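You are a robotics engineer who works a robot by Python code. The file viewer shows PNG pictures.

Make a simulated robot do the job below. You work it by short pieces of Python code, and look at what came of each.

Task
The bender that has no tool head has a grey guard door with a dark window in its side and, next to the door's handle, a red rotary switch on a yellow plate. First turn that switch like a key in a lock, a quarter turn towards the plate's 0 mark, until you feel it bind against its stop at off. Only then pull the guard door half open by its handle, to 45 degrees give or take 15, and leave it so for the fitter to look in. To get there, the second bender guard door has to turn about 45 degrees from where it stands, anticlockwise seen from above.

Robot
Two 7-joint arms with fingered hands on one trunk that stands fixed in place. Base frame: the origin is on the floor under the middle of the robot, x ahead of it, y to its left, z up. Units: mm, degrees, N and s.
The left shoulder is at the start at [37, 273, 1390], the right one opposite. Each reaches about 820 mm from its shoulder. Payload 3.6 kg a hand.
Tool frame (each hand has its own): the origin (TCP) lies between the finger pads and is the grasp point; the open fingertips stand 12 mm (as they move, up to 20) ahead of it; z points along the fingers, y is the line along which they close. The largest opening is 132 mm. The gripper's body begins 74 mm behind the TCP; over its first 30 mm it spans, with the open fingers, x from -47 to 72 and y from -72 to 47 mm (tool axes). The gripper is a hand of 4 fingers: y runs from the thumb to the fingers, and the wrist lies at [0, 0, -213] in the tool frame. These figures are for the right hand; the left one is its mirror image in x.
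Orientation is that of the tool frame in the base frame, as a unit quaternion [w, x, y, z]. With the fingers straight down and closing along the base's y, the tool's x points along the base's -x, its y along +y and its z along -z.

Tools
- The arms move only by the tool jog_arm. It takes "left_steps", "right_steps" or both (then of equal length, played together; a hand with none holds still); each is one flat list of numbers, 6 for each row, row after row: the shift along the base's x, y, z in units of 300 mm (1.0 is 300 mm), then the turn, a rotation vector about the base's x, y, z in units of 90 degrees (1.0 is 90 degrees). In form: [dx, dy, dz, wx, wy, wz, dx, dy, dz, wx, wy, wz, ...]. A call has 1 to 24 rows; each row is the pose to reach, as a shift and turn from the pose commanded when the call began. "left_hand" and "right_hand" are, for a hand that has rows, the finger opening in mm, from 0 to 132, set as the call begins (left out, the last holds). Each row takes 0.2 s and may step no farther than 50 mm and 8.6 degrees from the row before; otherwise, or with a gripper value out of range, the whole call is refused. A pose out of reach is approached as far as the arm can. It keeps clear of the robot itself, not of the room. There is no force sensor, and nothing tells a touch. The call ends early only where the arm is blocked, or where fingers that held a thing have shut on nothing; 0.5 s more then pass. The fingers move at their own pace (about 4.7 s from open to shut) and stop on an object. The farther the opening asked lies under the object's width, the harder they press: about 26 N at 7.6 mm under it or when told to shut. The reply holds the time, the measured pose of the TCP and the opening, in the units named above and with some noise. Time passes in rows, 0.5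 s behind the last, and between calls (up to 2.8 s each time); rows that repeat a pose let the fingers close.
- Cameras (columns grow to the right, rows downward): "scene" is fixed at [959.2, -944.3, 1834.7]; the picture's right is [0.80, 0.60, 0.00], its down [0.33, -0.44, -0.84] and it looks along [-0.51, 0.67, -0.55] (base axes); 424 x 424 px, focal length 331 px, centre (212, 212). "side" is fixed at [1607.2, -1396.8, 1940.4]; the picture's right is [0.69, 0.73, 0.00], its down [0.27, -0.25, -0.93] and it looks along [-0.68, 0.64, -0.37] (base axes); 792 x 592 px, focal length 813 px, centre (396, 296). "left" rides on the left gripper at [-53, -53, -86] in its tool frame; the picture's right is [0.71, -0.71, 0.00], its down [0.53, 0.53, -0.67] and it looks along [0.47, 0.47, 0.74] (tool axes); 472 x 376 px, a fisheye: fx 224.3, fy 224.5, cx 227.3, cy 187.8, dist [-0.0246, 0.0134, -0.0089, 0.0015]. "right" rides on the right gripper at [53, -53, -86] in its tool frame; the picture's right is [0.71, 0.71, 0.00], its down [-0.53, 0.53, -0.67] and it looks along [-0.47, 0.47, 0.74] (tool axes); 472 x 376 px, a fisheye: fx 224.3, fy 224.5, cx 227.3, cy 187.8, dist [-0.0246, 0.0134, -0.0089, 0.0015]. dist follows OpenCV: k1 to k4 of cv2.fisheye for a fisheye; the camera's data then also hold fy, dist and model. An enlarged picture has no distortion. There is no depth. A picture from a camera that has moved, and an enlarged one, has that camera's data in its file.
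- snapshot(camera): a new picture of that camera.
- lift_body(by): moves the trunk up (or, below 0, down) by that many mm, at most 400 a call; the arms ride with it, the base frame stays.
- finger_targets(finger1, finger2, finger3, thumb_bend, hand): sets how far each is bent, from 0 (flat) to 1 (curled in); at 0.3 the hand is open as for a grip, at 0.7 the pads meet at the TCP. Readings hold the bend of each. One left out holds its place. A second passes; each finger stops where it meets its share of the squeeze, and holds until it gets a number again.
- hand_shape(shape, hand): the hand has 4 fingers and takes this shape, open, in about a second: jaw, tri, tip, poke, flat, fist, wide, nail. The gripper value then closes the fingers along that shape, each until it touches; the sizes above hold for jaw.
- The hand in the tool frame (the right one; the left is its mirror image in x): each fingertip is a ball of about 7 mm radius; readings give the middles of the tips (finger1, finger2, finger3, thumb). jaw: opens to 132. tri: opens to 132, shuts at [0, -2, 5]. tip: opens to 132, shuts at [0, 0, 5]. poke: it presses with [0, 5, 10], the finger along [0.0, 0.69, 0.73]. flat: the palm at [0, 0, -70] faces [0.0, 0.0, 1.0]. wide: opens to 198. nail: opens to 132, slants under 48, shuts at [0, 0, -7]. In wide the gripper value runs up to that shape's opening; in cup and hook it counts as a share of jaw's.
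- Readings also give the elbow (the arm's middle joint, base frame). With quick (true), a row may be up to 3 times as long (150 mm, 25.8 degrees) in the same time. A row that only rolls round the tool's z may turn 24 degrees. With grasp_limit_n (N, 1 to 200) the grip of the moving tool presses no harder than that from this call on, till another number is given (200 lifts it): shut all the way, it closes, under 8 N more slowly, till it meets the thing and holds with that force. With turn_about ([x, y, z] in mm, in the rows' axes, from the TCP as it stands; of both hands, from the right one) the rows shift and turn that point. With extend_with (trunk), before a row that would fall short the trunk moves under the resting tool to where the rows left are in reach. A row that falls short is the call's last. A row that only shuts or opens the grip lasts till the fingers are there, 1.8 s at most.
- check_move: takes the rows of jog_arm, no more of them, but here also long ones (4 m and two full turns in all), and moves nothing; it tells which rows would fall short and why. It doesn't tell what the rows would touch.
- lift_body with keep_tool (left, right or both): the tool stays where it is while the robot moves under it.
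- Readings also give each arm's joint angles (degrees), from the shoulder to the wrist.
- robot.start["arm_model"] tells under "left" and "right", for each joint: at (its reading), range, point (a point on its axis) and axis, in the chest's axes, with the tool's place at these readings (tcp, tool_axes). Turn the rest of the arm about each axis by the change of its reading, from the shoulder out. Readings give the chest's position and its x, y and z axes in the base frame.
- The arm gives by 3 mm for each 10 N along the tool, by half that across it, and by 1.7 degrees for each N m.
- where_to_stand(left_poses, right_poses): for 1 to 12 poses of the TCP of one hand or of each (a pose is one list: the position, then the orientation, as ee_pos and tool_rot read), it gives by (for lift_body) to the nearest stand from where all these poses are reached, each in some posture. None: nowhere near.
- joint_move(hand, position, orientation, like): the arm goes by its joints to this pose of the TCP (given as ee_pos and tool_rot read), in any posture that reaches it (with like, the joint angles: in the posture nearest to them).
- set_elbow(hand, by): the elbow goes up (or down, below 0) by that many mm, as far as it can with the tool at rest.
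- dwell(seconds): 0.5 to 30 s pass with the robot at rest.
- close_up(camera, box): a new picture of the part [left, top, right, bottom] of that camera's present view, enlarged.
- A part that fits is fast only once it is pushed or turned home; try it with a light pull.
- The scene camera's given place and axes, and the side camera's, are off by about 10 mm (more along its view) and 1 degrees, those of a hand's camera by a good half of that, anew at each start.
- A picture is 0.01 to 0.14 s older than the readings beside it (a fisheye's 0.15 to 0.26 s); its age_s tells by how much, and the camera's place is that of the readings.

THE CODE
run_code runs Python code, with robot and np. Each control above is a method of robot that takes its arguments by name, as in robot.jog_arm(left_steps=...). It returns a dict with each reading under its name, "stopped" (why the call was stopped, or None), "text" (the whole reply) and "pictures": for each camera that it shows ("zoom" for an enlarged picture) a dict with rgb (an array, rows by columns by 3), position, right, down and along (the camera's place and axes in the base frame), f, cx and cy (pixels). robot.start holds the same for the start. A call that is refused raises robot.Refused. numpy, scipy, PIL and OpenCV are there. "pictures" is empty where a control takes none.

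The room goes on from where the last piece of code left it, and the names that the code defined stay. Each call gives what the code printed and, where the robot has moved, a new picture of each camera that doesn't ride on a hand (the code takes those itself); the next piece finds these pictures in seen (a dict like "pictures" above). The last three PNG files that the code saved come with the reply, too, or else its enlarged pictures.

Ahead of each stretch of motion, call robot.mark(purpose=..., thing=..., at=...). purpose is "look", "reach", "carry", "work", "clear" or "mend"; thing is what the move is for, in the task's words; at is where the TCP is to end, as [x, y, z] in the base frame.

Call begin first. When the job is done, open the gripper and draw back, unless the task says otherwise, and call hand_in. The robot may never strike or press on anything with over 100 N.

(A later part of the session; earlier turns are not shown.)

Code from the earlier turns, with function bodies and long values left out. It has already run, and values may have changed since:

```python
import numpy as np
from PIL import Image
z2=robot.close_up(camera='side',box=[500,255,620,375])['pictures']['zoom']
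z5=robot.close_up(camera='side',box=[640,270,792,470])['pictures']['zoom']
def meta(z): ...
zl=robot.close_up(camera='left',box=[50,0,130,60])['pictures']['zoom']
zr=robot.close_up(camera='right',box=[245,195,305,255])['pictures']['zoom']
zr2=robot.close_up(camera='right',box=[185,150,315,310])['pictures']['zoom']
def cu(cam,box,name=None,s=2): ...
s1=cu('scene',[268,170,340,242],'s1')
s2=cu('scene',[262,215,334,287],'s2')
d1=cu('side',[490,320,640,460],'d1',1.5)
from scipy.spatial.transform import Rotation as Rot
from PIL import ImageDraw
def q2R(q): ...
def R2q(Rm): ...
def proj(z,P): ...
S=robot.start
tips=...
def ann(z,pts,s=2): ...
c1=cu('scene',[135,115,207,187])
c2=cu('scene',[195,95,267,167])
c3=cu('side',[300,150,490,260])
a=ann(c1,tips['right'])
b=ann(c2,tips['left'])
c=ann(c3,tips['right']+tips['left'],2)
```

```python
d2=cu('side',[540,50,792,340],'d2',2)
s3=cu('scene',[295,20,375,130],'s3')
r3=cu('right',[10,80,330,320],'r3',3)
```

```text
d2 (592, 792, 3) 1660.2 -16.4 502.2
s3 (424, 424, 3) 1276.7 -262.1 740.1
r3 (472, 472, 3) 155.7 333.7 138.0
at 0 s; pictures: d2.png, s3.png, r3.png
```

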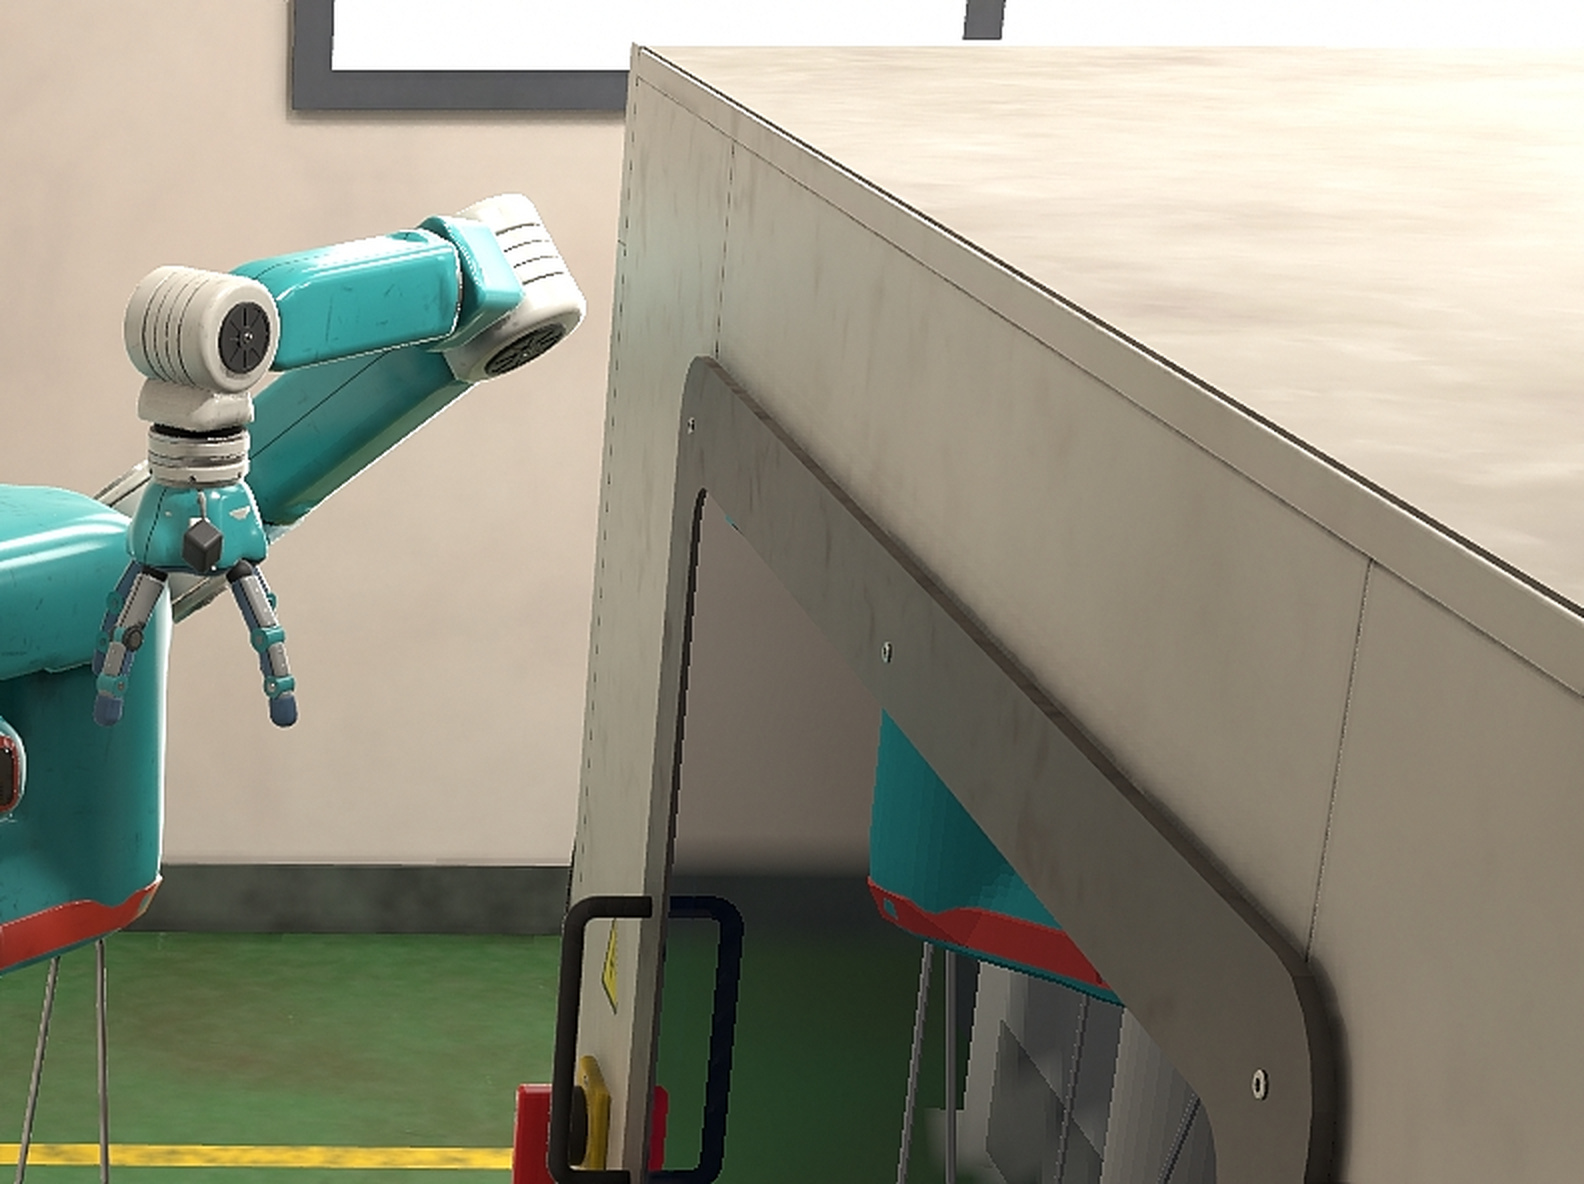

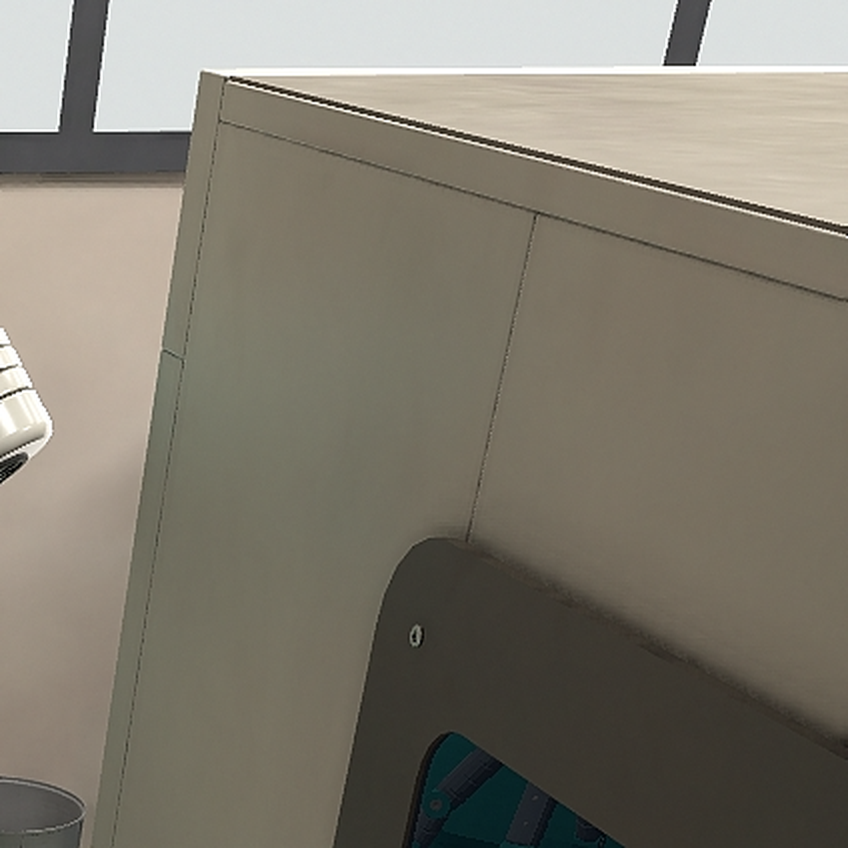

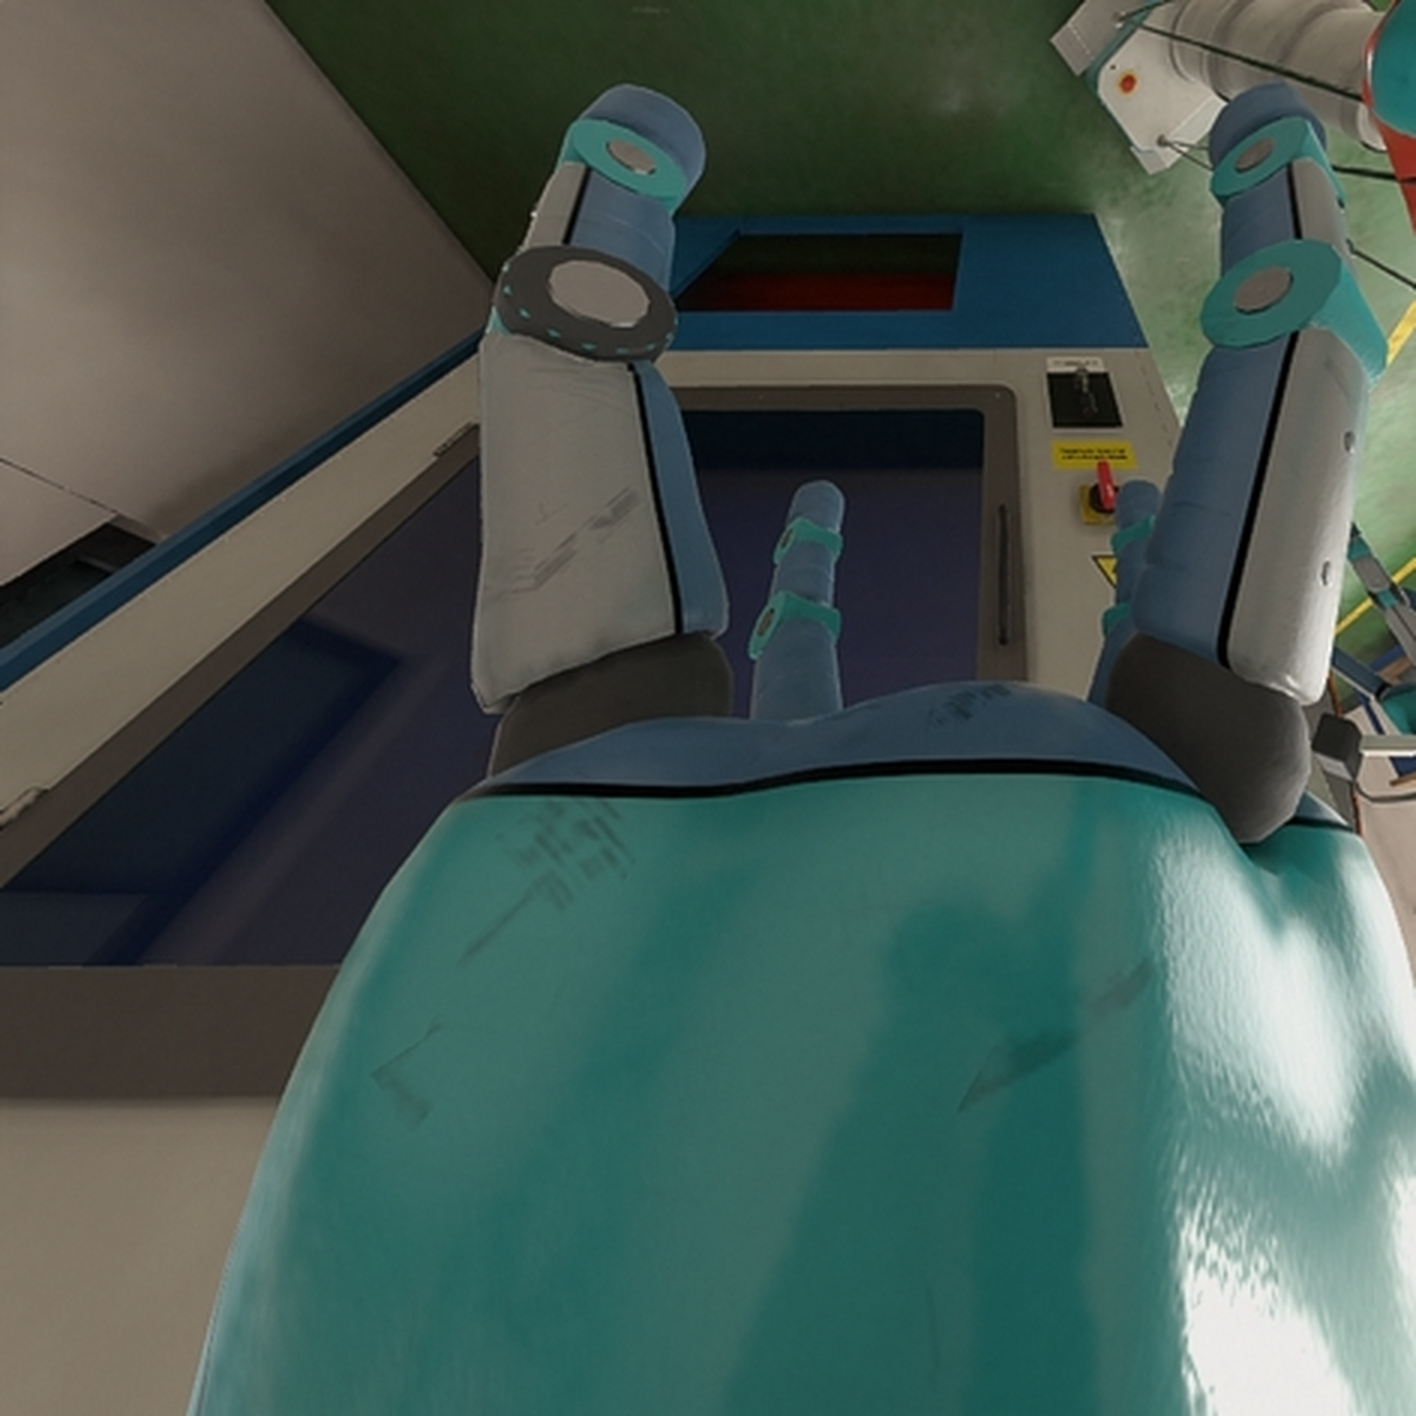

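```python
from scipy.optimize import least_squares
import cv2
# observations: (camname, picture, scale, point name, u, v, sigma px)
obs=[]
def add(cam,z,s,d,sig=2):
    for k,(u,v) in d.items(): obs.append((cam,z,s,k,u,v,sig))
add('left',zl,2,dict(lTR=(639,341),lBR=(741,404),lTL=(811,777),lBL=(866,771),tA=(7,405),tR=(232,291),tL=(464,657),wT=(706,547),wB=(741,559),bTR=(791,448),bTL=(888,757),bBR=(920,522),scBL=(789,176)))
add('right',zr,2,dict(lBR=(87,86),lBL=(626,82),lTR=(108,276),lTL=(678,272),tR=(357,870),wB=(481,386),wT=(497,464)),3)
add('right',zr2,2,dict(bTR=(451,236),bTL=(624,235),bBR=(437,102),scBL=(316,160),blue=(686,44)))
add('scene',s1,2,dict(tA=(388,73),tL=(329,191),wT=(187,399),wB=(181,450),lBL=(216,648),lTR=(359,728),hT=(574,149),hB=(477,621)),3)
add('scene',s2,2,dict(lBR=(405,338),bTL=(274,196),bTR=(380,401),bBR=(322,713),scBL=(423,754),blue=(139,498)),3)
add('scene',s3,2,dict(scTL=(416,635),top=(202,71),seam=(536,214)),2)
add('side',d1,1.5,dict(lBR=(507,416),lBL=(459,268),bTL=(450,343),bTR=(493,484),bBR=(467,815),scBL=(501,783),blue=(390,716)),3)
add('side',d2,2,dict(scTL=(691,425),scTM=(886,651),scTR=(1259,1084),top=(634,43),seam=(734,140),seam2=(1371,559)),2)
add('side',z2,1,dict(hT=(413,85),hB=(387,415),tR=(371,218),tL=(353,174)),3)
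add('scene',c1,2,dict(R3=(146,574),R2=(594,552)),6)
add('scene',c2,2,dict(L0=(624,619),L1=(555,499),L2=(248,511),L3=(295,633)),5)
add('side',c3,2,dict(R3=(123,749),R2=(542,751),R1=(567,637),L0=(1446,758),L3=(1086,755)),6)
fixed={f'R{i}':tips['right'][i] for i in range(4)};fixed.update({f'L{i}':tips['left'][i] for i in range(4)})
# machine frame: n = into the machine, u = to the right (towards hinge), z up.   point=(u, out, z)
P0=dict(yaw=45,d=380,lu0=370,lu1=470,lz0=1100,lz1=1150,tu=420,tw=30,tz0=1300,tz1=1350,su=420,wo=50,wz0=1220,wz1=1240,bu0=370,bu1=470,bz0=950,bz1=1050,bo=3,scu=520,scu2=1200,sco=12,scz0=950,scz1=1600,eu=280,bluez=800,topz=1800,seamu=520,seamu2=1200,seamz=1780,hu=530,hz0=1200,hz1=1380,ho=10)
def frame(p):
    a=np.radians(p['yaw']); n=np.array([np.cos(a),np.sin(a),0]); u=np.array([np.sin(a),-np.cos(a),0]); return n,u
def W(p,uu,o,z):
    n,u=frame(p); return n*(p['d']-o)+u*uu+np.array([0,0,z])
def pts(p):
    D=dict(lTL=(p['lu0'],0,p['lz1']),lTR=(p['lu1'],0,p['lz1']),lBL=(p['lu0'],0,p['lz0']),lBR=(p['lu1'],0,p['lz0']),
     tA=(p['tu'],0,p['tz1']),tL=(p['tu']-p['tw'],0,p['tz0']),tR=(p['tu']+p['tw'],0,p['tz0']),wT=(p['su'],p['wo'],p['wz1']),wB=(p['su'],p['wo'],p['wz0']),
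     bTL=(p['bu0'],p['bo'],p['bz1']),bTR=(p['bu1'],p['bo'],p['bz1']),bBR=(p['bu1'],p['bo'],p['bz0']),
     scBL=(p['scu'],p['sco'],p['scz0']),scTL=(p['scu'],p['sco'],p['scz1']),scTM=((p['scu']+p['scu2'])/2,p['sco'],p['scz1']),scTR=(p['scu2'],p['sco'],p['scz1']),
     blue=(p['eu'],0,p['bluez']),top=(p['eu'],0,p['topz']),seam=(p['seamu'],0,p['seamz']),seam2=(p['seamu2'],0,p['seamz']),hT=(p['hu'],p['ho'],p['hz1']),hB=(p['hu'],p['ho'],p['hz0']))
    r={k:W(p,*v) for k,v in D.items()}; r.update(fixed); return r
cams=['scene','side','left','right']
def corr(z,c):
    A=np.array([z['right'],z['down'],z['along']]).T
    A2=A@Rot.from_rotvec(np.radians(c[3:])).as_matrix()
    y=dict(z); y['position']=z['position']+A@c[:3]; y['right'],y['down'],y['along']=A2.T; return y
keys=list(P0)
def unpack(x): return dict(zip(keys,x[:len(keys)])),{c:x[len(keys)+6*i:len(keys)+6*i+6] for i,c in enumerate(cams)}
def res(x):
    p,C=unpack(x); Q=pts(p); r=[]
    for cam,z,s,k,u,v,sig in obs: r+=list((proj(corr(z,C[cam]),Q[k])*s-[u,v])/sig)
    for c in cams:
        r+=list(C[c]/([8,8,14,.7,.7,.7] if c in('scene','side') else [4,4,6,.4,.4,.4]))
    return np.array(r)
sol=least_squares(res,np.r_[list(P0.values()),np.zeros(24)],loss='soft_l1')
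p,C=unpack(sol.x); sd=np.sqrt(np.diag(np.linalg.inv(sol.jac.T@sol.jac)))
for i,k in enumerate(keys): print(k,round(p[k],1),'+-',round(sd[i],1))
for c in cams: print(c,C[c].round(2))
r=res(sol.x)
for i,o in enumerate(obs):
    if np.abs(r[2*i:2*i+2]).max()>1.2: print(o[0],o[3],r[2*i:2*i+2].round(1))
print(np.sqrt((r**2).mean()))
```

```text
yaw 45.1 +- 0.2
d 465.2 +- 2.7
lu0 250.3 +- 6.1
lu1 378.3 +- 5.5
lz0 1024.2 +- 4.1
lz1 1083.5 +- 3.8
tu 313.7 +- 5.7
tw 29.2 +- 0.4
tz0 1232.6 +- 3.0
tz1 1290.9 +- 2.7
su 298.2 +- 5.8
wo -6.9 +- 1.1
wz0 1110.2 +- 3.8
wz1 1131.4 +- 3.7
bu0 255.5 +- 6.1
bu1 373.2 +- 5.5
bz0 845.3 +- 5.3
bz1 992.3 +- 4.3
bo 1.5 +- 0.6
scu 467.5 +- 5.2
scu2 1315.2 +- 5.7
sco 7.8 +- 0.8
scz0 918.5 +- 4.8
scz1 1599.9 +- 1.7
eu 159.8 +- 7.1
bluez 762.8 +- 6.1
topz 1755.4 +- 1.8
seamu 474.8 +- 5.3
seamu2 1314.1 +- 6.6
seamz 1739.1 +- 1.8
hu 459.7 +- 5.9
hz0 1183.2 +- 3.8
hz1 1342.1 +- 2.9
ho 7.2 +- 1.5
scene [ -6.39  -6.96 -20.71  -0.15  -0.47  -0.67]
side [-2.54  3.94  3.08  0.26  0.    0.02]
left [-4.7377e+02 -4.4300e+00 -1.3330e+01 -1.8007e+02 -5.7000e-01  2.5000e-01]
right [ 4.92  6.23  3.74 -0.8  -0.27  0.08]
left lTR [ 0.9 -1.7]
left lBR [ 1.7 -0.5]
left lBL [ 1.5 -0. ]
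left wT [-1.7 42.5]
left wB [-1.8 39.6]
left scBL [-12.1   0.5]
scene wT [43.6 23.8]
scene wB [42.7 24.1]
37.05179448379656
at 0 s; pictures: none, as the robot has not moved
```

```python
P1=dict(p);P1['wo']=50;P1['su']=314;P1['wz0']=1160;P1['wz1']=1180
sol=least_squares(res,np.r_[list(P1.values()),np.zeros(24)])
p,C=unpack(sol.x); sd=np.sqrt(np.diag(np.linalg.inv(sol.jac.T@sol.jac)))
for i,k in enumerate(keys): print(k,round(p[k],1),'+-',round(sd[i],1))
for c in cams: print(c,C[c].round(2))
r=res(sol.x)
for i,o in enumerate(obs):
    if np.abs(r[2*i:2*i+2]).max()>1.2: print(o[0],o[3],r[2*i:2*i+2].round(1))
print(np.sqrt((r**2).mean()))
print(W(p,p['su'],p['wo'],p['wz0']),W(p,p['hu'],50,1260))
```

```text
yaw 45.0 +- 0.2
d 468.0 +- 1.9
lu0 245.1 +- 3.8
lu1 374.3 +- 3.4
lz0 1020.4 +- 2.8
lz1 1079.6 +- 2.5
tu 309.7 +- 3.4
tw 29.7 +- 0.3
tz0 1229.9 +- 1.9
tz1 1289.3 +- 1.7
su 310.0 +- 3.4
wo 49.9 +- 0.7
wz0 1152.1 +- 2.3
wz1 1171.2 +- 2.2
bu0 250.9 +- 3.9
bu1 369.4 +- 3.6
bz0 842.0 +- 3.6
bz1 989.7 +- 2.9
bo 2.4 +- 0.6
scu 464.3 +- 3.5
scu2 1314.4 +- 5.0
sco 8.6 +- 0.8
scz0 916.2 +- 3.2
scz1 1599.3 +- 1.3
eu 152.9 +- 4.7
bluez 757.4 +- 4.3
topz 1754.9 +- 1.5
seamu 470.4 +- 3.6
seamu2 1311.6 +- 5.8
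seamz 1738.6 +- 1.5
hu 456.1 +- 4.5
hz0 1181.0 +- 3.0
hz1 1340.4 +- 2.3
ho 7.7 +- 1.5
scene [ -7.01  -6.82 -20.77  -0.15  -0.45  -0.65]
side [-6.52  3.86  0.89  0.24  0.13  0.09]
left [ -1.9    0.07 -11.51  -0.09  -0.29  -0.17]
right [ 4.91  4.07  3.26 -0.85 -0.08  0.08]
0.4740138252526097
[ 514.88189189   76.03140883 1152.10307947] [ 618.04465447  -27.39048876 1260.        ]
at 0 s; pictures: none, as the robot has not moved
```

```python
n_,u_=frame(p)
def ray(z,c,u,v,s):
    y=corr(z,c); d=y['along']+y['right']*(u/s-y['cx'])/y['f']+y['down']*(v/s-y['cy'])/y['f']; return y['position'],d/np.linalg.norm(d)
def M(P): return np.array([P@u_,p['d']-P@n_,P[2]])
def hit_o(z,c,u,v,s,o):
    a,d=ray(z,c,u,v,s); t=(p['d']-o-a@n_)/(d@n_); return M(a+t*d).round(1)
def hit_u(z,c,u,v,s,uu):
    a,d=ray(z,c,u,v,s); t=(uu-a@u_)/(d@u_); return M(a+t*d).round(1)
print('knob face (right cam)',[hit_o(zr,C['right'],*q,2,49) for q in [(408,220),(476,218),(457,478),(527,470)]])
print('plate',[hit_o(zr,C['right'],*q,2,6) for q in [(275,384),(312,645),(473,614)]])
print('plate L',[hit_o(zl,C['left'],*q,2,6) for q in [(455,369),(615,680),(740,688),(688,671),(570,543)]])
print('disc',[hit_o(zr,C['right'],*q,2,22) for q in [(343,455),(470,545)]])
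print('knob side',[hit_u(s1,C['scene'],*q,2,318) for q in [(200,400),(265,396),(174,575),(240,571)]])
print('knob side',[hit_u(z2,C['side'],*q,1,318) for q in [(254,308),(247,435),(296,435)]])
print('handle',[hit_u(s1,C['scene'],*q,2,p['hu']) for q in [(384,300),(425,300),(349,500),(389,500),(520,130),(520,172),(430,605),(430,643)]])
print('handle',[hit_u(z2,C['side'],*q,1,p['hu']) for q in [(301,200),(328,200),(290,360),(316,360)]])
print('handle R',[hit_o(zr2,C['right'],*q,2,55) for q in [(322,500),(344,500),(322,700),(348,700)]])
print('door edge',[hit_o(zr2,C['right'],*q,2,8) for q in [(376,500),(388,800),(279,500)]])
print('hinge',[hit_o(z5,C['side'],*q,1,o) for o in (4,8,12) for q in [(575,338),(549,508)]])
print('hinge R',[hit_o(r3,C['right'],*q,3,8) for q in [(40,793),(440,452),(470,427)]])
```

```text
knob face (right cam) [array([ 317.5,   49. , 1107.1]), array([ 303.1,   49. , 1106.6]), array([ 318.3,   49. , 1173.9]), array([ 304.3,   49. , 1172. ])]
plate [array([ 341.7,    6. , 1116.2]), array([ 342.6,    6. , 1182.9]), array([ 308.8,    6. , 1175.6])]
plate L [array([ 341.1,    6. , 1183.7]), array([ 277.1,    6. , 1184.6]), array([ 277.7,    6. , 1115.9]), array([ 281.6,    6. , 1144.4]), array([ 310.5,    6. , 1173.2])]
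disc [array([ 333.4,   22. , 1147.6]), array([ 311. ,   22. , 1170.1])]
knob side [array([ 318. ,   49.1, 1176.2]), array([ 318. ,   27.1, 1176.2]), array([ 318. ,   49.1, 1106.7]), array([ 318. ,   26.1, 1106.5])]
knob side [array([ 318. ,   50.1, 1174.6]), array([ 318. ,   49.5, 1106.7]), array([ 318. ,   25.5, 1107. ])]
handle [array([ 456.1,   54.8, 1295.5]), array([ 456.1,   42.7, 1294.7]), array([ 456.1,   54.8, 1228.1]), array([ 456.1,   42.5, 1227.1]), array([ 456.1,   24.3, 1347.6]), array([ 456.1,   22. , 1334.3]), array([ 456.1,   23.7, 1188.3]), array([ 456.1,   21.4, 1174.3])]
handle [array([ 456.1,   53.4, 1285.2]), array([ 456.1,   41.5, 1285.3]), array([ 456.1,   53.4, 1207.5]), array([ 456.1,   41.7, 1207.7])]
handle R [array([ 459.4,   55. , 1234.7]), array([ 448.3,   55. , 1234.7]), array([ 459.3,   55. , 1335.6]), array([ 447.9,   55. , 1335.6])]
door edge [array([ 429.8,    8. , 1204.7]), array([ 429.6,    8. , 1360.3]), array([ 483.3,    8. , 1204.6])]
hinge [array([1347.8,    4. , 1534.3]), array([1349.1,    4. , 1464.8]), array([1357.5,    8. , 1539.3]), array([1358.8,    8. , 1470.7]), array([1367.2,   12. , 1544.3]), array([1368.5,   12. , 1476.6])]
hinge R [array([1337.8,    8. , 1472.8]), array([1343.1,    8. , 1049.8]), array([1342.7,    8. ,  993.3])]
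at 0 s; pictures: none, as the robot has not moved
```

```python
am=S['arm_model']['right']
AT=np.array(am['at']);PT=np.array(am['point']);AX=np.array(am['axis']);RG=np.array(am['range'])
CH=np.array(S['chest position'])
def fk(q,ch=None):
    ch=CH if ch is None else ch
    Rm=np.eye(3);t=np.zeros(3);Ps=[];As=[]
    for i in range(7):
        Ps.append(Rm@PT[i]+t+ch);As.append(Rm@AX[i])
        Ri=Rot.from_rotvec(AX[i]/np.linalg.norm(AX[i])*np.radians(q[i]-AT[i])).as_matrix()
        t=Rm@(PT[i]-Ri@PT[i])+t;Rm=Rm@Ri
    return Rm@np.array(am['tcp'])+t+ch,Rm@np.array(am['tool_axes']).T,np.array(Ps),np.array(As)
def ik(q,P,Rm,it=30,k=0.02):
    q=np.array(q,float)
    for _ in range(it):
        P_,R_,Ps,As=fk(q)
        e=np.r_[(P-P_)/300,Rot.from_matrix(Rm@R_.T).as_rotvec()]
        J=np.vstack([np.cross(As,P_-Ps).T/300,As.T])
        Jp=J.T@np.linalg.inv(J@J.T+1e-4*np.eye(6))
        x=(q-RG.mean(1))/(np.diff(RG)[:,0]/2)
        q+=np.degrees(Jp@e+(np.eye(7)-Jp@J)@(-k*x**5)); q=np.clip(q,RG[:,0],RG[:,1])
    return q,np.linalg.norm(e)
R0=q2R(S['right_tool_rot']);Pst=np.array(S['right_ee_pos'])
def rv(ax,deg): return Rot.from_rotvec(np.array(ax,float)/np.linalg.norm(ax)*np.radians(deg)).as_matrix()
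def Rhand(yaw,roll,pitch=0):
    # roll 0: camera straight below, fingers on the diagonals
    z=np.array([1.,0,0]); c=np.array([0,0,-1.]); s=np.cross(z,c)  # c=(x-y)/r2, s=(x+y)/r2
    B=np.array([(c+s)/2**.5,(s-c)/2**.5,z]).T
    return rv([0,0,1],yaw)@rv([0,1,0],pitch)@B@rv([0,0,1],roll)
def interp(Pa,Ra,Pb,Rb,N):
    w=Rot.from_matrix(Rb@Ra.T).as_rotvec()
    return [(Pa+(Pb-Pa)*t,Rot.from_rotvec(w*t).as_matrix()@Ra) for t in np.arange(1,N+1)/N]
HU,HO=1350,6
def bar(th,z=1260):
    a=np.radians(th); du,do=454.5-HU,48-HO
    return W(p,HU+du*np.cos(a)+do*np.sin(a),HO-du*np.sin(a)+do*np.cos(a),z)
for roll in (0,45,-45,90):
    print('roll',roll)
    way=[(W(p,310,130,1145),Rhand(45,roll)),(W(p,310,46,1145),Rhand(45,roll)),(W(p,310,46,1145),Rhand(45,roll-92)),(W(p,310,110,1145),Rhand(45,roll-92))]
    r2=-90 if roll<=0 else 0
    for th,yaw in ((0,30),(15,30),(30,30),(45,35)):
        Rm=Rhand(yaw,r2); way.append((bar(th)+Rm[:,2]*10,Rm))
    q=AT.copy();Pa,Ra=Pst,R0
    for Pb,Rb in way:
        for P_,R_ in interp(Pa,Ra,Pb,Rb,10): q,e=ik(q,P_,R_,8)
        Pa,Ra=Pb,Rb
        print(Pb.round(),q.round(),round(e,3),'elbow',fk(q)[2][3].round())
```

```text
roll 0
[ 458.   19. 1145.] [ -66.  147.   39.  144.  -56. -114.   87.] 1.965 elbow [ 206. -477. 1503.]
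[ 518.   79. 1145.] [ -66.  147.   43.  144.  -50. -115.   89.] 2.363 elbow [ 206. -476. 1504.]
[ 518.   79. 1145.] [ -66.  147.   43.  144.  -50. -115.   -3.] 2.371 elbow [ 206. -476. 1504.]
[ 472.   34. 1145.] [ -66.  147.   41.  144.  -54. -115.   -5.] 2.032 elbow [ 206. -477. 1503.]
[ 627.  -20. 1260.] [-66. 147.  57. 109. -24. -67.  12.] 1.273 elbow [ 207. -471. 1509.]
[ 493. -212. 1260.] [-66. 147.  38. 125. -46. -63.  21.] 0.152 elbow [ 206. -478. 1502.]
[ 414. -432. 1260.] [-31. 123. -19. 119. -94. -60.  53.] 0.0 elbow [  73. -555. 1503.]
[ 393. -664. 1260.] [  -7.   95.  -28.   59. -149.  -77.  109.] 0.0 elbow [  33. -596. 1373.]
roll 45
[ 458.   19. 1145.] [ -66.  147.   40.  144.  -56. -113.  132.] 1.959 elbow [ 206. -477. 1503.]
[ 518.   79. 1145.] [ -66.  147.   43.  144.  -50. -115.  134.] 2.362 elbow [ 206. -476. 1504.]
[ 518.   79. 1145.] [ -66.  147.   43.  144.  -50. -115.   42.] 2.371 elbow [ 206. -476. 1504.]
[ 472.   34. 1145.] [ -66.  147.   41.  144.  -54. -115.   40.] 2.032 elbow [ 206. -477. 1503.]
[ 627.  -20. 1260.] [-66. 147.  57. 109. -24. -66. 102.] 1.267 elbow [ 207. -471. 1509.]
[ 493. -212. 1260.] [-66. 147.  38. 125. -46. -63. 111.] 0.152 elbow [ 206. -478. 1502.]
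[ 414. -432. 1260.] [ -52.   98.   19.  118. -114.  -34.  152.] 0.0 elbow [  -9. -590. 1416.]
[ 393. -664. 1260.] [-66. 100.  93. 144.  26. 115.  87.] 3.363 elbow [ -10. -579. 1461.]
roll -45
[ 458.   19. 1145.] [ -66.  147.   76.  135. -164.   64.  172.] 1.191 elbow [ 207. -466. 1517.]
[ 518.   79. 1145.] [ -66.  147.   80.  127. -164.   63.  172.] 1.457 elbow [ 206. -465. 1519.]
[ 518.   79. 1145.] [ -66.  147.   40.  139. -164.  115.  172.] 2.297 elbow [ 206. -477. 1503.]
[ 472.   34. 1145.] [ -66.  147.   80.  144. -164.  115.  172.] 2.617 elbow [ 206. -465. 1519.]
[ 627.  -20. 1260.] [ -66.  147.   70.  110. -164.   56.  172.] 1.159 elbow [ 207. -468. 1515.]
[ 493. -212. 1260.] [ -66.  138.   59.  136. -164.   52.  172.] 0.646 elbow [ 173. -506. 1505.]
[ 414. -432. 1260.] [ -36.   81.   17.  119. -149.  -19.   90.] 0.0 elbow [ -46. -589. 1334.]
[ 393. -664. 1260.] [  -9.   94.  -22.   58. -153.  -76.  110.] 0.0 elbow [  29. -596. 1367.]
roll 90
[ 458.   19. 1145.] [ -66.  147.   45.  144.  -49. -111.  172.] 1.887 elbow [ 207. -475. 1505.]
[ 518.   79. 1145.] [ -66.  147.   49.  144.  -43. -115.  172.] 2.308 elbow [ 207. -474. 1506.]
[ 518.   79. 1145.] [ -66.  147.   43.  144.  -50. -115.   87.] 2.37 elbow [ 206. -476. 1504.]
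[ 472.   34. 1145.] [ -66.  147.   41.  144.  -54. -115.   85.] 2.032 elbow [ 206. -477. 1503.]
[ 627.  -20. 1260.] [-66. 147.  57. 109. -24. -66. 102.] 1.273 elbow [ 207. -471. 1509.]
[ 493. -212. 1260.] [-66. 147.  38. 125. -46. -63. 111.] 0.152 elbow [ 206. -478. 1502.]
[ 414. -432. 1260.] [ -52.   98.   19.  118. -114.  -34.  152.] 0.0 elbow [  -9. -590. 1416.]
[ 393. -664. 1260.] [-66. 100.  93. 144.  26. 115.  87.] 3.363 elbow [ -10. -579. 1461.]
at 0 s; pictures: none, as the robot has not moved
```

```python
def ikb(q0,P,Rm,wq=0.002,wl=0.01,ch=None):
    q0=np.clip(q0,RG[:,0]+1.01,RG[:,1]-1.01)
    def f(q):
        P_,R_,_,_=fk(q,ch); x=(q-RG.mean(1))/(np.diff(RG)[:,0]/2)
        return np.r_[(P-P_)/100,3*Rot.from_matrix(Rm@R_.T).as_rotvec(),wq*(q-q0),wl*x**6]
    s=least_squares(f,q0,bounds=(RG[:,0]+1,RG[:,1]-1),max_nfev=60)
    return s.x,np.linalg.norm(s.fun[:6])
rng=np.random.default_rng(0)
def allsol(P,Rm,N=25,ch=None):
    out=[]
    for _ in range(N):
        q,e=ikb(rng.uniform(RG[:,0],RG[:,1]),P,Rm,1e-5,0.002,ch)
        if e<0.01 and all(np.abs(q-o).max()>8 for o in out): out.append(q)
    for q in out: print('  ',q.round(),'elbow',fk(q,ch)[2][3].round())
    return out
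print('switch');allsol(W(p,310,46,1145),Rhand(45,0))
print('pre');allsol(W(p,310,110,1145),Rhand(45,0))
print('handle');allsol(bar(0),Rhand(30,-90))
print('end');allsol(bar(45),Rhand(35,-90))
def rows(Pc,Rc,poses):
    r=[]
    for P,Rm in poses: r+=list((np.array(P)-Pc)/300)+list(Rot.from_matrix(Rm@Rc.T).as_rotvec()/(np.pi/2))
    return [float(x) for x in r]
for roll in (0,45,-45):
    print(roll,robot.check_move(right_steps=rows(Pst,R0,[(W(p,310,120,1145),Rhand(45,roll)),(W(p,310,46,1145),Rhand(45,roll)),(W(p,310,46,1145),Rhand(45,roll-92))]))['text'])
```

```text
switch
   [  52.   24.  -74.   94.  137.   34. -124.] elbow [ 287. -346. 1192.]
   [ 33.  14. -51.  94. -22. -20.  10.] elbow [ 215. -316. 1112.]
   [  15.  -11.  -24.   93. -143.   26.   98.] elbow [ 123. -209. 1073.]
   [ 17.  -8. -26.  93.  33. -24. -75.] elbow [ 131. -223. 1072.]
   [ 42.  20. -62.  94. -37. -26.  37.] elbow [ 252. -337. 1148.]
   [ 60.  26. -84.  95. -45. -40.  67.] elbow [ 309. -343. 1228.]
   [ 21.  -1. -33.  93.  22. -20. -56.] elbow [ 152. -253. 1076.]
   [ 23.   2. -36.  93.  13. -18. -42.] elbow [ 165. -269. 1081.]
pre
   [ 23.  19. -48. 108. -14. -22.  -2.] elbow [ 167. -356. 1091.]
   [   4.   -8.  -23.  107. -141.   32.   94.] elbow [  69. -226. 1056.]
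   [ 37.  29. -65. 108. -38. -31.  38.] elbow [ 229. -391. 1147.]
   [ 20.  17. -45. 108.  -6. -21. -14.] elbow [ 154. -344. 1082.]
   [  8.  -0. -29. 107.  32. -27. -70.] elbow [  90. -265. 1055.]
   [  70.   34. -102.  109.  -45.  -57.   78.] elbow [ 326. -370. 1286.]
   [ 25.  22. -51. 108. -20. -23.   7.] elbow [ 179. -365. 1100.]
   [   8.   -1.  -28.  107. -147.   27.  108.] elbow [  87. -261. 1055.]
handle
   [ 66.  38. -71.  98. -20. -42. -39.] elbow [ 318. -395. 1289.]
   [  34.    2.  -18.   97.   10.  -36. -129.] elbow [ 222. -265. 1115.]
   [ 64.  37. -69.  98. 160.  41. 138.] elbow [ 315. -394. 1280.]
   [  31.  -11.   -5.   97. -163.   39.   27.] elbow [ 196. -201. 1110.]
   [ 77.  40. -86.  98. 157.  46. 157.] elbow [ 331. -389. 1342.]
   [  94.   38. -109.   98.  -24.  -54.   -1.] elbow [ 341. -355. 1419.]
   [ 61.  36. -64.  98. -18. -40. -48.] elbow [ 308. -392. 1260.]
   [ 53.  31. -53.  98. -14. -37. -62.] elbow [ 294. -381. 1221.]
end
   [  67.   99. -131.   58.   59.   91.  -84.] elbow [  90. -584. 1421.]
   [  46.  101. -103.   59.   53.   87.  -81.] elbow [  73. -589. 1413.]
   [-13.  76.  15.  57. -11.  75. -50.] elbow [   8. -588. 1292.]
   [  47.  101. -104.   59. -127.  -87.   99.] elbow [  73. -588. 1413.]
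   [  5.  55.  50.  58. -61.  90. -29.] elbow [  61. -551. 1203.]
   [ -1.  60.  41.  58. 131. -84. 147.] elbow [  39. -563. 1221.]
   [  29.  101.  -82.   59. -131.  -85.  100.] elbow [  63. -591. 1406.]
   [-15.  83.   3.  57.   5.  74. -58.] elbow [  10. -594. 1323.]
   [  55.  101. -114.   59.   55.   89.  -82.] elbow [  79. -587. 1416.]
   [-15.  89.  -8.  57.  16.  75. -64.] elbow [  16. -596. 1345.]
   [  65.  100. -128.   58. -122.  -91.   96.] elbow [  88. -585. 1420.]
0 right hand would fall short: row 1, 2, 3 (row 1: joint 2, 7 at its end (1 is at the shoulder); short by 254.0 mm and 45.0 degrees; another posture of the arm reaches the last pose; with extend_with the robot looks for a place from which the rows are in reach)
right fingertips at the last pose, as now bent (base frame): [[558.0, 45.0, 1097.0], [486.0, 117.0, 1094.0], [484.0, 120.0, 1196.0], [556.0, 47.0, 1200.0]]
45 right hand would fall short: row 1, 2, 3 (row 1: joint 1, 2 at its end (1 is at the shoulder); short by 169.0 mm and 33.0 degrees; another posture of the arm reaches the last pose; with extend_with the robot looks for a place from which the rows are in reach)
right fingertips at the last pose, as now bent (base frame): [[523.0, 81.0, 1074.0], [470.0, 133.0, 1144.0], [519.0, 84.0, 1218.0], [573.0, 31.0, 1149.0]]
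-45 right hand would fall short: row 1, 2, 3 (row 1: joint 1, 7 at its end (1 is at the shoulder); short by 243.0 mm and 47.0 degrees; another posture of the arm reaches the last pose; with extend_with the robot looks for a place from which the rows are in reach)
right fingertips at the last pose, as now bent (base frame): [[572.0, 32.0, 1149.0], [523.0, 81.0, 1074.0], [470.0, 133.0, 1144.0], [519.0, 84.0, 1219.0]]
at 0 s; pictures: scene, side
```

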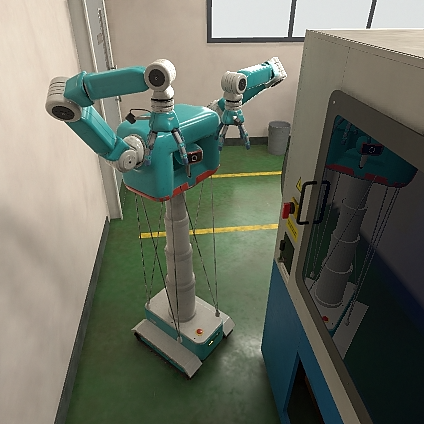

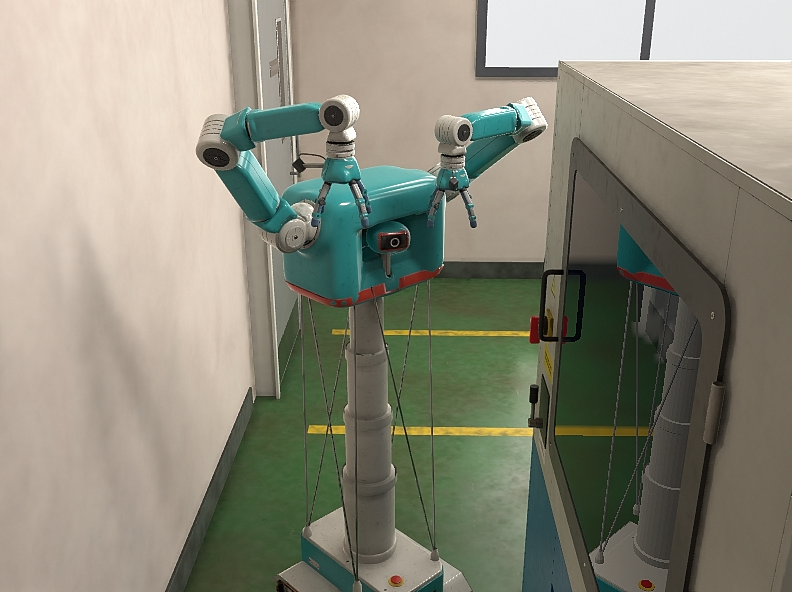

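```python
Ppre=W(p,310,130,1147)
for roll in (0,45):
    qg,e=ikb([33,27,-60,110,-32,-28,28+roll],Ppre,Rhand(45,roll)); print(roll,qg.round(),e)
    for t in np.linspace(0,1,11):
        P_,R_,Ps,_=fk(AT+(qg-AT)*t)
        d=(Ppre-Pst)/np.linalg.norm(Ppre-Pst); v=P_-Pst; tt=np.clip(v@d,0,np.linalg.norm(Ppre-Pst))
        print(round(t,1),P_.round(),'M',M(P_).round(),'dev',np.linalg.norm(v-tt*d).round(),'z',R_[:,2].round(2),'elb',Ps[3].round(),'wr',Ps[5].round())
    poses=[fk(AT+(qg-AT)*t)[:2] for t in np.linspace(0,1,21)[1:]]
    print(robot.check_move(right_steps=rows(Pst,R0,poses))['text'])
```

```text
0 [ 31.  30. -59. 112. -33. -28.  28.] 0.0004685978706384161
0.0 [ 314. -340. 1471.] M [ 462.  486. 1471.] dev 3.0 z [ 0.  0. -1.] elb [  66. -469. 1608.] wr [ 314. -340. 1684.]
0.1 [ 349. -369. 1442.] M [ 507.  482. 1442.] dev 52.0 z [ 0.14  0.27 -0.95] elb [  54. -516. 1567.] wr [ 318. -426. 1645.]
0.2 [ 384. -390. 1408.] M [ 548.  472. 1408.] dev 102.0 z [ 0.29  0.48 -0.83] elb [  48. -553. 1516.] wr [ 323. -493. 1584.]
0.3 [ 420. -399. 1369.] M [ 580.  453. 1369.] dev 148.0 z [ 0.42  0.63 -0.65] elb [  49. -579. 1459.] wr [ 331. -534. 1507.]
0.4 [ 455. -393. 1325.] M [ 600.  424. 1325.] dev 185.0 z [ 0.52  0.72 -0.46] elb [  59. -592. 1398.] wr [ 344. -546. 1423.]
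0.5 [ 487. -368. 1279.] M [ 604.  383. 1279.] dev 209.0 z [ 0.61  0.74 -0.28] elb [  76. -591. 1336.] wr [ 358. -526. 1339.]
0.6 [ 512. -321. 1234.] M [ 589.  333. 1234.] dev 215.0 z [ 0.67  0.73 -0.14] elb [  98. -576. 1278.] wr [ 370. -477. 1264.]
0.7 [ 526. -254. 1195.] M [ 551.  276. 1195.] dev 198.0 z [ 0.71  0.71 -0.05] elb [ 125. -548. 1226.] wr [ 376. -405. 1205.]
0.8 [ 524. -170. 1166.] M [ 491.  217. 1166.] dev 155.0 z [ 0.73  0.69 -0.  ] elb [ 152. -507. 1183.] wr [ 369. -317. 1166.]
0.9 [ 502.  -76. 1150.] M [ 409.  166. 1150.] dev 88.0 z [0.73 0.69 0.01] elb [ 179. -457. 1150.] wr [ 347. -222. 1147.]
1.0 [ 458.   19. 1147.] M [ 310.  130. 1147.] dev 0.0 z [ 0.71  0.71 -0.  ] elb [ 201. -400. 1128.] wr [ 308. -131. 1147.]
right hand would fall short: row 13, 14, 15, 16, 17, 18, 19, 20 (row 13: joint 1, 2 at its end (1 is at the shoulder); short by 26.0 mm and 2.0 degrees; another posture of the arm reaches the last pose; with extend_with the robot looks for a place from which the rows are in reach)
right fingertips at the last pose, as now bent (base frame): [[426.0, 59.0, 1097.0], [426.0, 59.0, 1199.0], [498.0, -13.0, 1199.0], [498.0, -14.0, 1097.0]]
45 [ 31.  30. -59. 112. -33. -28.  73.] 0.0004681834762974879
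0.0 [ 314. -340. 1471.] M [ 462.  486. 1471.] dev 3.0 z [ 0.  0. -1.] elb [  66. -469. 1608.] wr [ 314. -340. 1684.]
0.1 [ 349. -369. 1442.] M [ 507.  482. 1442.] dev 52.0 z [ 0.14  0.27 -0.95] elb [  54. -516. 1567.] wr [ 318. -426. 1645.]
0.2 [ 384. -390. 1408.] M [ 548.  472. 1408.] dev 102.0 z [ 0.29  0.48 -0.83] elb [  48. -553. 1516.] wr [ 323. -493. 1584.]
0.3 [ 420. -399. 1369.] M [ 580.  453. 1369.] dev 148.0 z [ 0.42  0.63 -0.65] elb [  49. -579. 1459.] wr [ 331. -534. 1507.]
0.4 [ 455. -393. 1325.] M [ 600.  424. 1325.] dev 185.0 z [ 0.52  0.72 -0.46] elb [  59. -592. 1398.] wr [ 344. -546. 1423.]
0.5 [ 487. -368. 1279.] M [ 604.  383. 1279.] dev 209.0 z [ 0.61  0.74 -0.28] elb [  76. -591. 1336.] wr [ 358. -526. 1339.]
0.6 [ 512. -321. 1234.] M [ 589.  333. 1234.] dev 215.0 z [ 0.67  0.73 -0.14] elb [  98. -576. 1278.] wr [ 370. -477. 1264.]
0.7 [ 526. -254. 1195.] M [ 551.  276. 1195.] dev 198.0 z [ 0.71  0.71 -0.05] elb [ 125. -548. 1226.] wr [ 376. -405. 1205.]
0.8 [ 524. -170. 1166.] M [ 491.  217. 1166.] dev 155.0 z [ 0.73  0.69 -0.  ] elb [ 152. -507. 1183.] wr [ 369. -317. 1166.]
0.9 [ 502.  -76. 1150.] M [ 409.  166. 1150.] dev 88.0 z [0.73 0.69 0.01] elb [ 179. -457. 1150.] wr [ 347. -222. 1147.]
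1.0 [ 458.   19. 1147.] M [ 310.  130. 1147.] dev 0.0 z [ 0.71  0.71 -0.  ] elb [ 201. -400. 1128.] wr [ 308. -131. 1147.]
right hand would fall short: row 13, 14, 15, 16, 17, 18, 19, 20 (row 13: joint 1, 2 at its end (1 is at the shoulder); short by 26.0 mm and 3.0 degrees; another posture of the arm reaches the last pose; with extend_with the robot looks for a place from which the rows are in reach)
right fingertips at the last pose, as now bent (base frame): [[411.0, 74.0, 1148.0], [462.0, 23.0, 1220.0], [512.0, -28.0, 1148.0], [462.0, 23.0, 1075.0]]
at 0 s; pictures: scene, side
```

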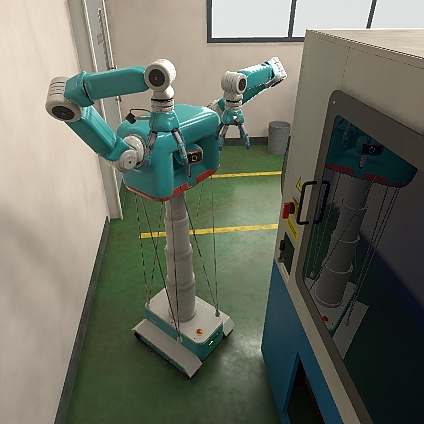

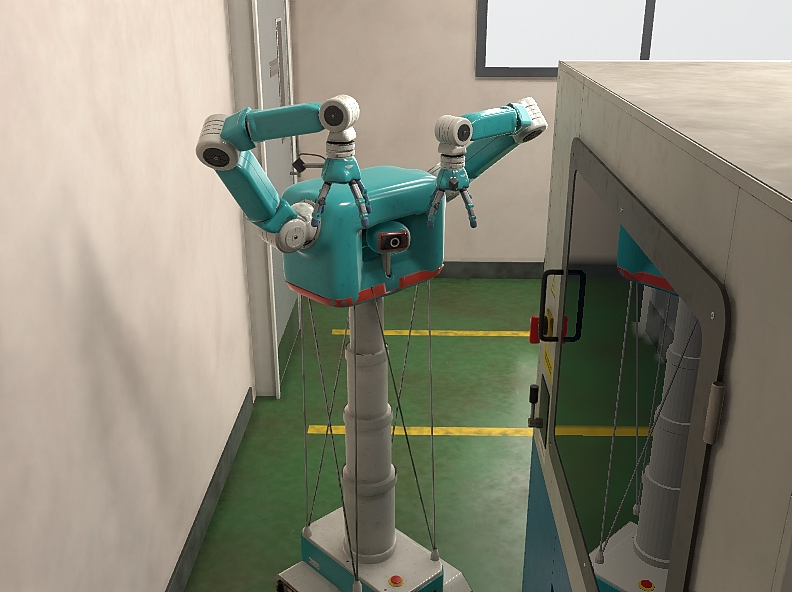

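```python
sc=S['pictures']['scene']
for q in [(108,235),(68,420)]:
    a,d=ray(sc,C['scene'],*q,1); print('wall',M(a-d*a[2]/d[2]).round())
for uu,oo,zz in [(310,130,1149),(320,150,1155),(330,170,1160),(340,170,1165)]:
  Ppre=W(p,uu,oo,zz)
  for seed in ([31,30,-59,112,-33,-28,28],[45,36,-75,112,-45,-40,55]):
    qg,e=ikb(seed,Ppre,Rhand(45,0)); dv=[]
    for t in np.linspace(0,1,21):
        P_=fk(AT+(qg-AT)*t)[0]
        d=(Ppre-Pst)/np.linalg.norm(Ppre-Pst); v=P_-Pst; tt=np.clip(v@d,0,np.linalg.norm(Ppre-Pst)); dv.append(np.linalg.norm(v-tt*d))
    print((uu,oo,zz),qg.round(),round(max(dv)),fk(qg)[2][3].round())
```

```text
wall [-1159.  1104.     0.]
wall [ 432. 1094.    0.]
(310, 130, 1149) [ 31.  30. -59. 113. -33. -29.  28.] 214 [ 202. -400. 1129.]
(310, 130, 1149) [ 46.  36. -77. 113. -44. -40.  53.] 229 [ 259. -413. 1192.]
(320, 150, 1155) [ 30.  34. -59. 117. -32. -29.  28.] 198 [ 195. -421. 1136.]
(320, 150, 1155) [ 45.  40. -76. 117. -44. -40.  53.] 215 [ 251. -434. 1199.]
(330, 170, 1160) [ 28.  38. -58. 120. -31. -28.  29.] 185 [ 185. -441. 1142.]
(330, 170, 1160) [ 44.  44. -76. 121. -45. -39.  54.] 203 [ 240. -454. 1206.]
(340, 170, 1165) [ 29.  39. -57. 120. -30. -27.  29.] 179 [ 189. -447. 1149.]
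(340, 170, 1165) [ 44.  46. -75. 121. -44. -38.  55.] 199 [ 241. -460. 1212.]
at 0 s; pictures: none, as the robot has not moved
```

```python
Ppre=W(p,330,170,1160);Rpre=Rhand(45,0)
qg,e=ikb([28,38,-58,120,-31,-28,29],Ppre,Rpre)
robot.mark(purpose='reach',thing='red rotary switch',at=[float(x) for x in W(p,310,46,1149.5)])
r=robot.joint_move(hand='right',position=[float(x) for x in Ppre],orientation=R2q(Rpre),like=[float(x) for x in qg])
print(r['text'])
Pc,Rc=Ppre.copy(),Rpre.copy()
rA=r
A0=robot.snapshot(camera='right')['pictures']['right']
Image.fromarray(A0['rgb']).resize((944,752),Image.LANCZOS).save('A0.png')
```

```text
Traceback (most recent call last):
  File "code14", line 5, in <module>
    r=robot.joint_move(hand='right',position=[float(x) for x in Ppre],orientation=R2q(Rpre),like=[float(x) for x in qg])
Refused: it found no way there; nothing moved
at 0 s; pictures: scene, side
```

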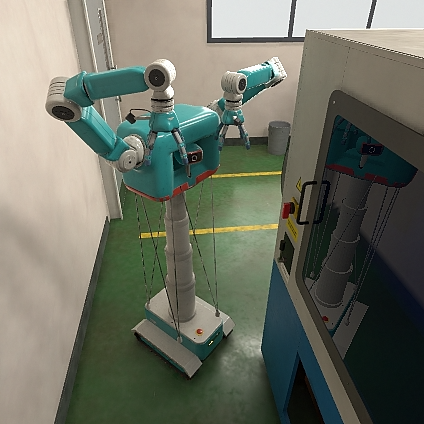

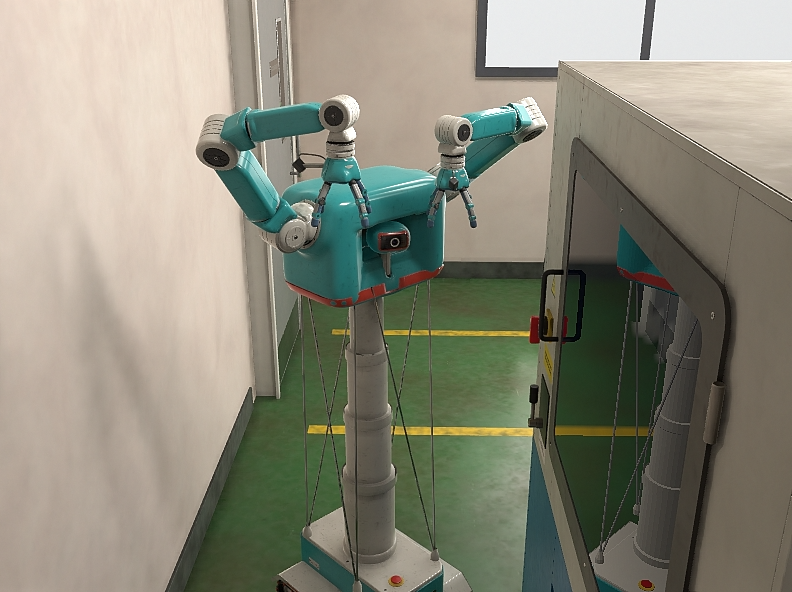

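```python
for uu,oo,zz in [(360,175,1160),(400,190,1165),(440,205,1170)]:
    Ppre=W(p,uu,oo,zz)
    qg,e=ikb([26,44,-52,120,-31,-20,35],Ppre,Rpre)
    path=np.array([M(fk(AT+(qg-AT)*t)[0]) for t in np.linspace(0,1,21)])
    print((uu,oo,zz),qg.round(),e,path[:,1].min())
    try:
        r=robot.joint_move(hand='right',position=[float(x) for x in Ppre],orientation=R2q(Rpre),like=[float(x) for x in qg])
    except robot.Refused as ex:
        print(ex); continue
    print(r['text'])
    Pc,Rc=Ppre.copy(),Rpre.copy(); rA=r
    A0=robot.snapshot(camera='right')['pictures']['right']
    Image.fromarray(A0['rgb']).resize((944,752),Image.LANCZOS).save('A0.png')
    break
```

```text
(360, 175, 1160) [ 28.  41. -55. 119. -32. -24.  32.] 0.0010768097542103803 175.04232655465336
it found no way there; nothing moved
(400, 190, 1165) [ 27.  47. -51. 117. -31. -17.  35.] 0.0006546585047685728 190.00381948893272
it found no way there; nothing moved
(440, 205, 1170) [ 25.  51. -46. 115. -30. -10.  38.] 0.002473296614898137 204.95210640478626
t: 9.8
left_ee_pos: [288.9, 31.1, 1383.7]
left_tool_rot: [-0.001, -0.001, 1.0, -0.001]
left_gripper_width: 131.6
left_shape: jaw
left_bend: [0.3, 0.3, 0.3, 0.3]
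left_fingertips: [[-73.2, 0.5, 5.0], [-0.2, 72.5, 5.1], [72.2, -0.1, 5.3], [0.5, -73.0, 4.9]]
left_joint angles: [124.8, 41.6, -75.4, 106.4, -50.4, 88.5, 2.0]
left_elbow: [277.7, 323.0, 1585.0]
right_ee_pos: [496.3, -125.6, 1172.1]
right_tool_rot: [0.501, 0.0, 0.707, 0.5]
right_gripper_width: 132.0
right_shape: jaw
right_bend: [0.3, 0.3, 0.3, 0.3]
right_fingertips: [[71.6, 1.2, 5.1], [-0.4, 72.7, 4.4], [-72.1, 0.7, 5.2], [-0.2, -72.7, 4.8]]
right_joint angles: [25.0, 50.5, -45.5, 115.6, -27.5, -10.5, 34.9]
right_elbow: [161.5, -499.3, 1180.7]
trunk travel left (down, up): [-636.0, 40.0]
chest position: [0.7, -0.3, 1359.1]
chest axes: [[1.0, 0.0, -0.0012], [0.0, 1.0, 0.0], [0.0012, 0.0, 1.0]]
at 10 s; pictures: scene, side, A0.png
```

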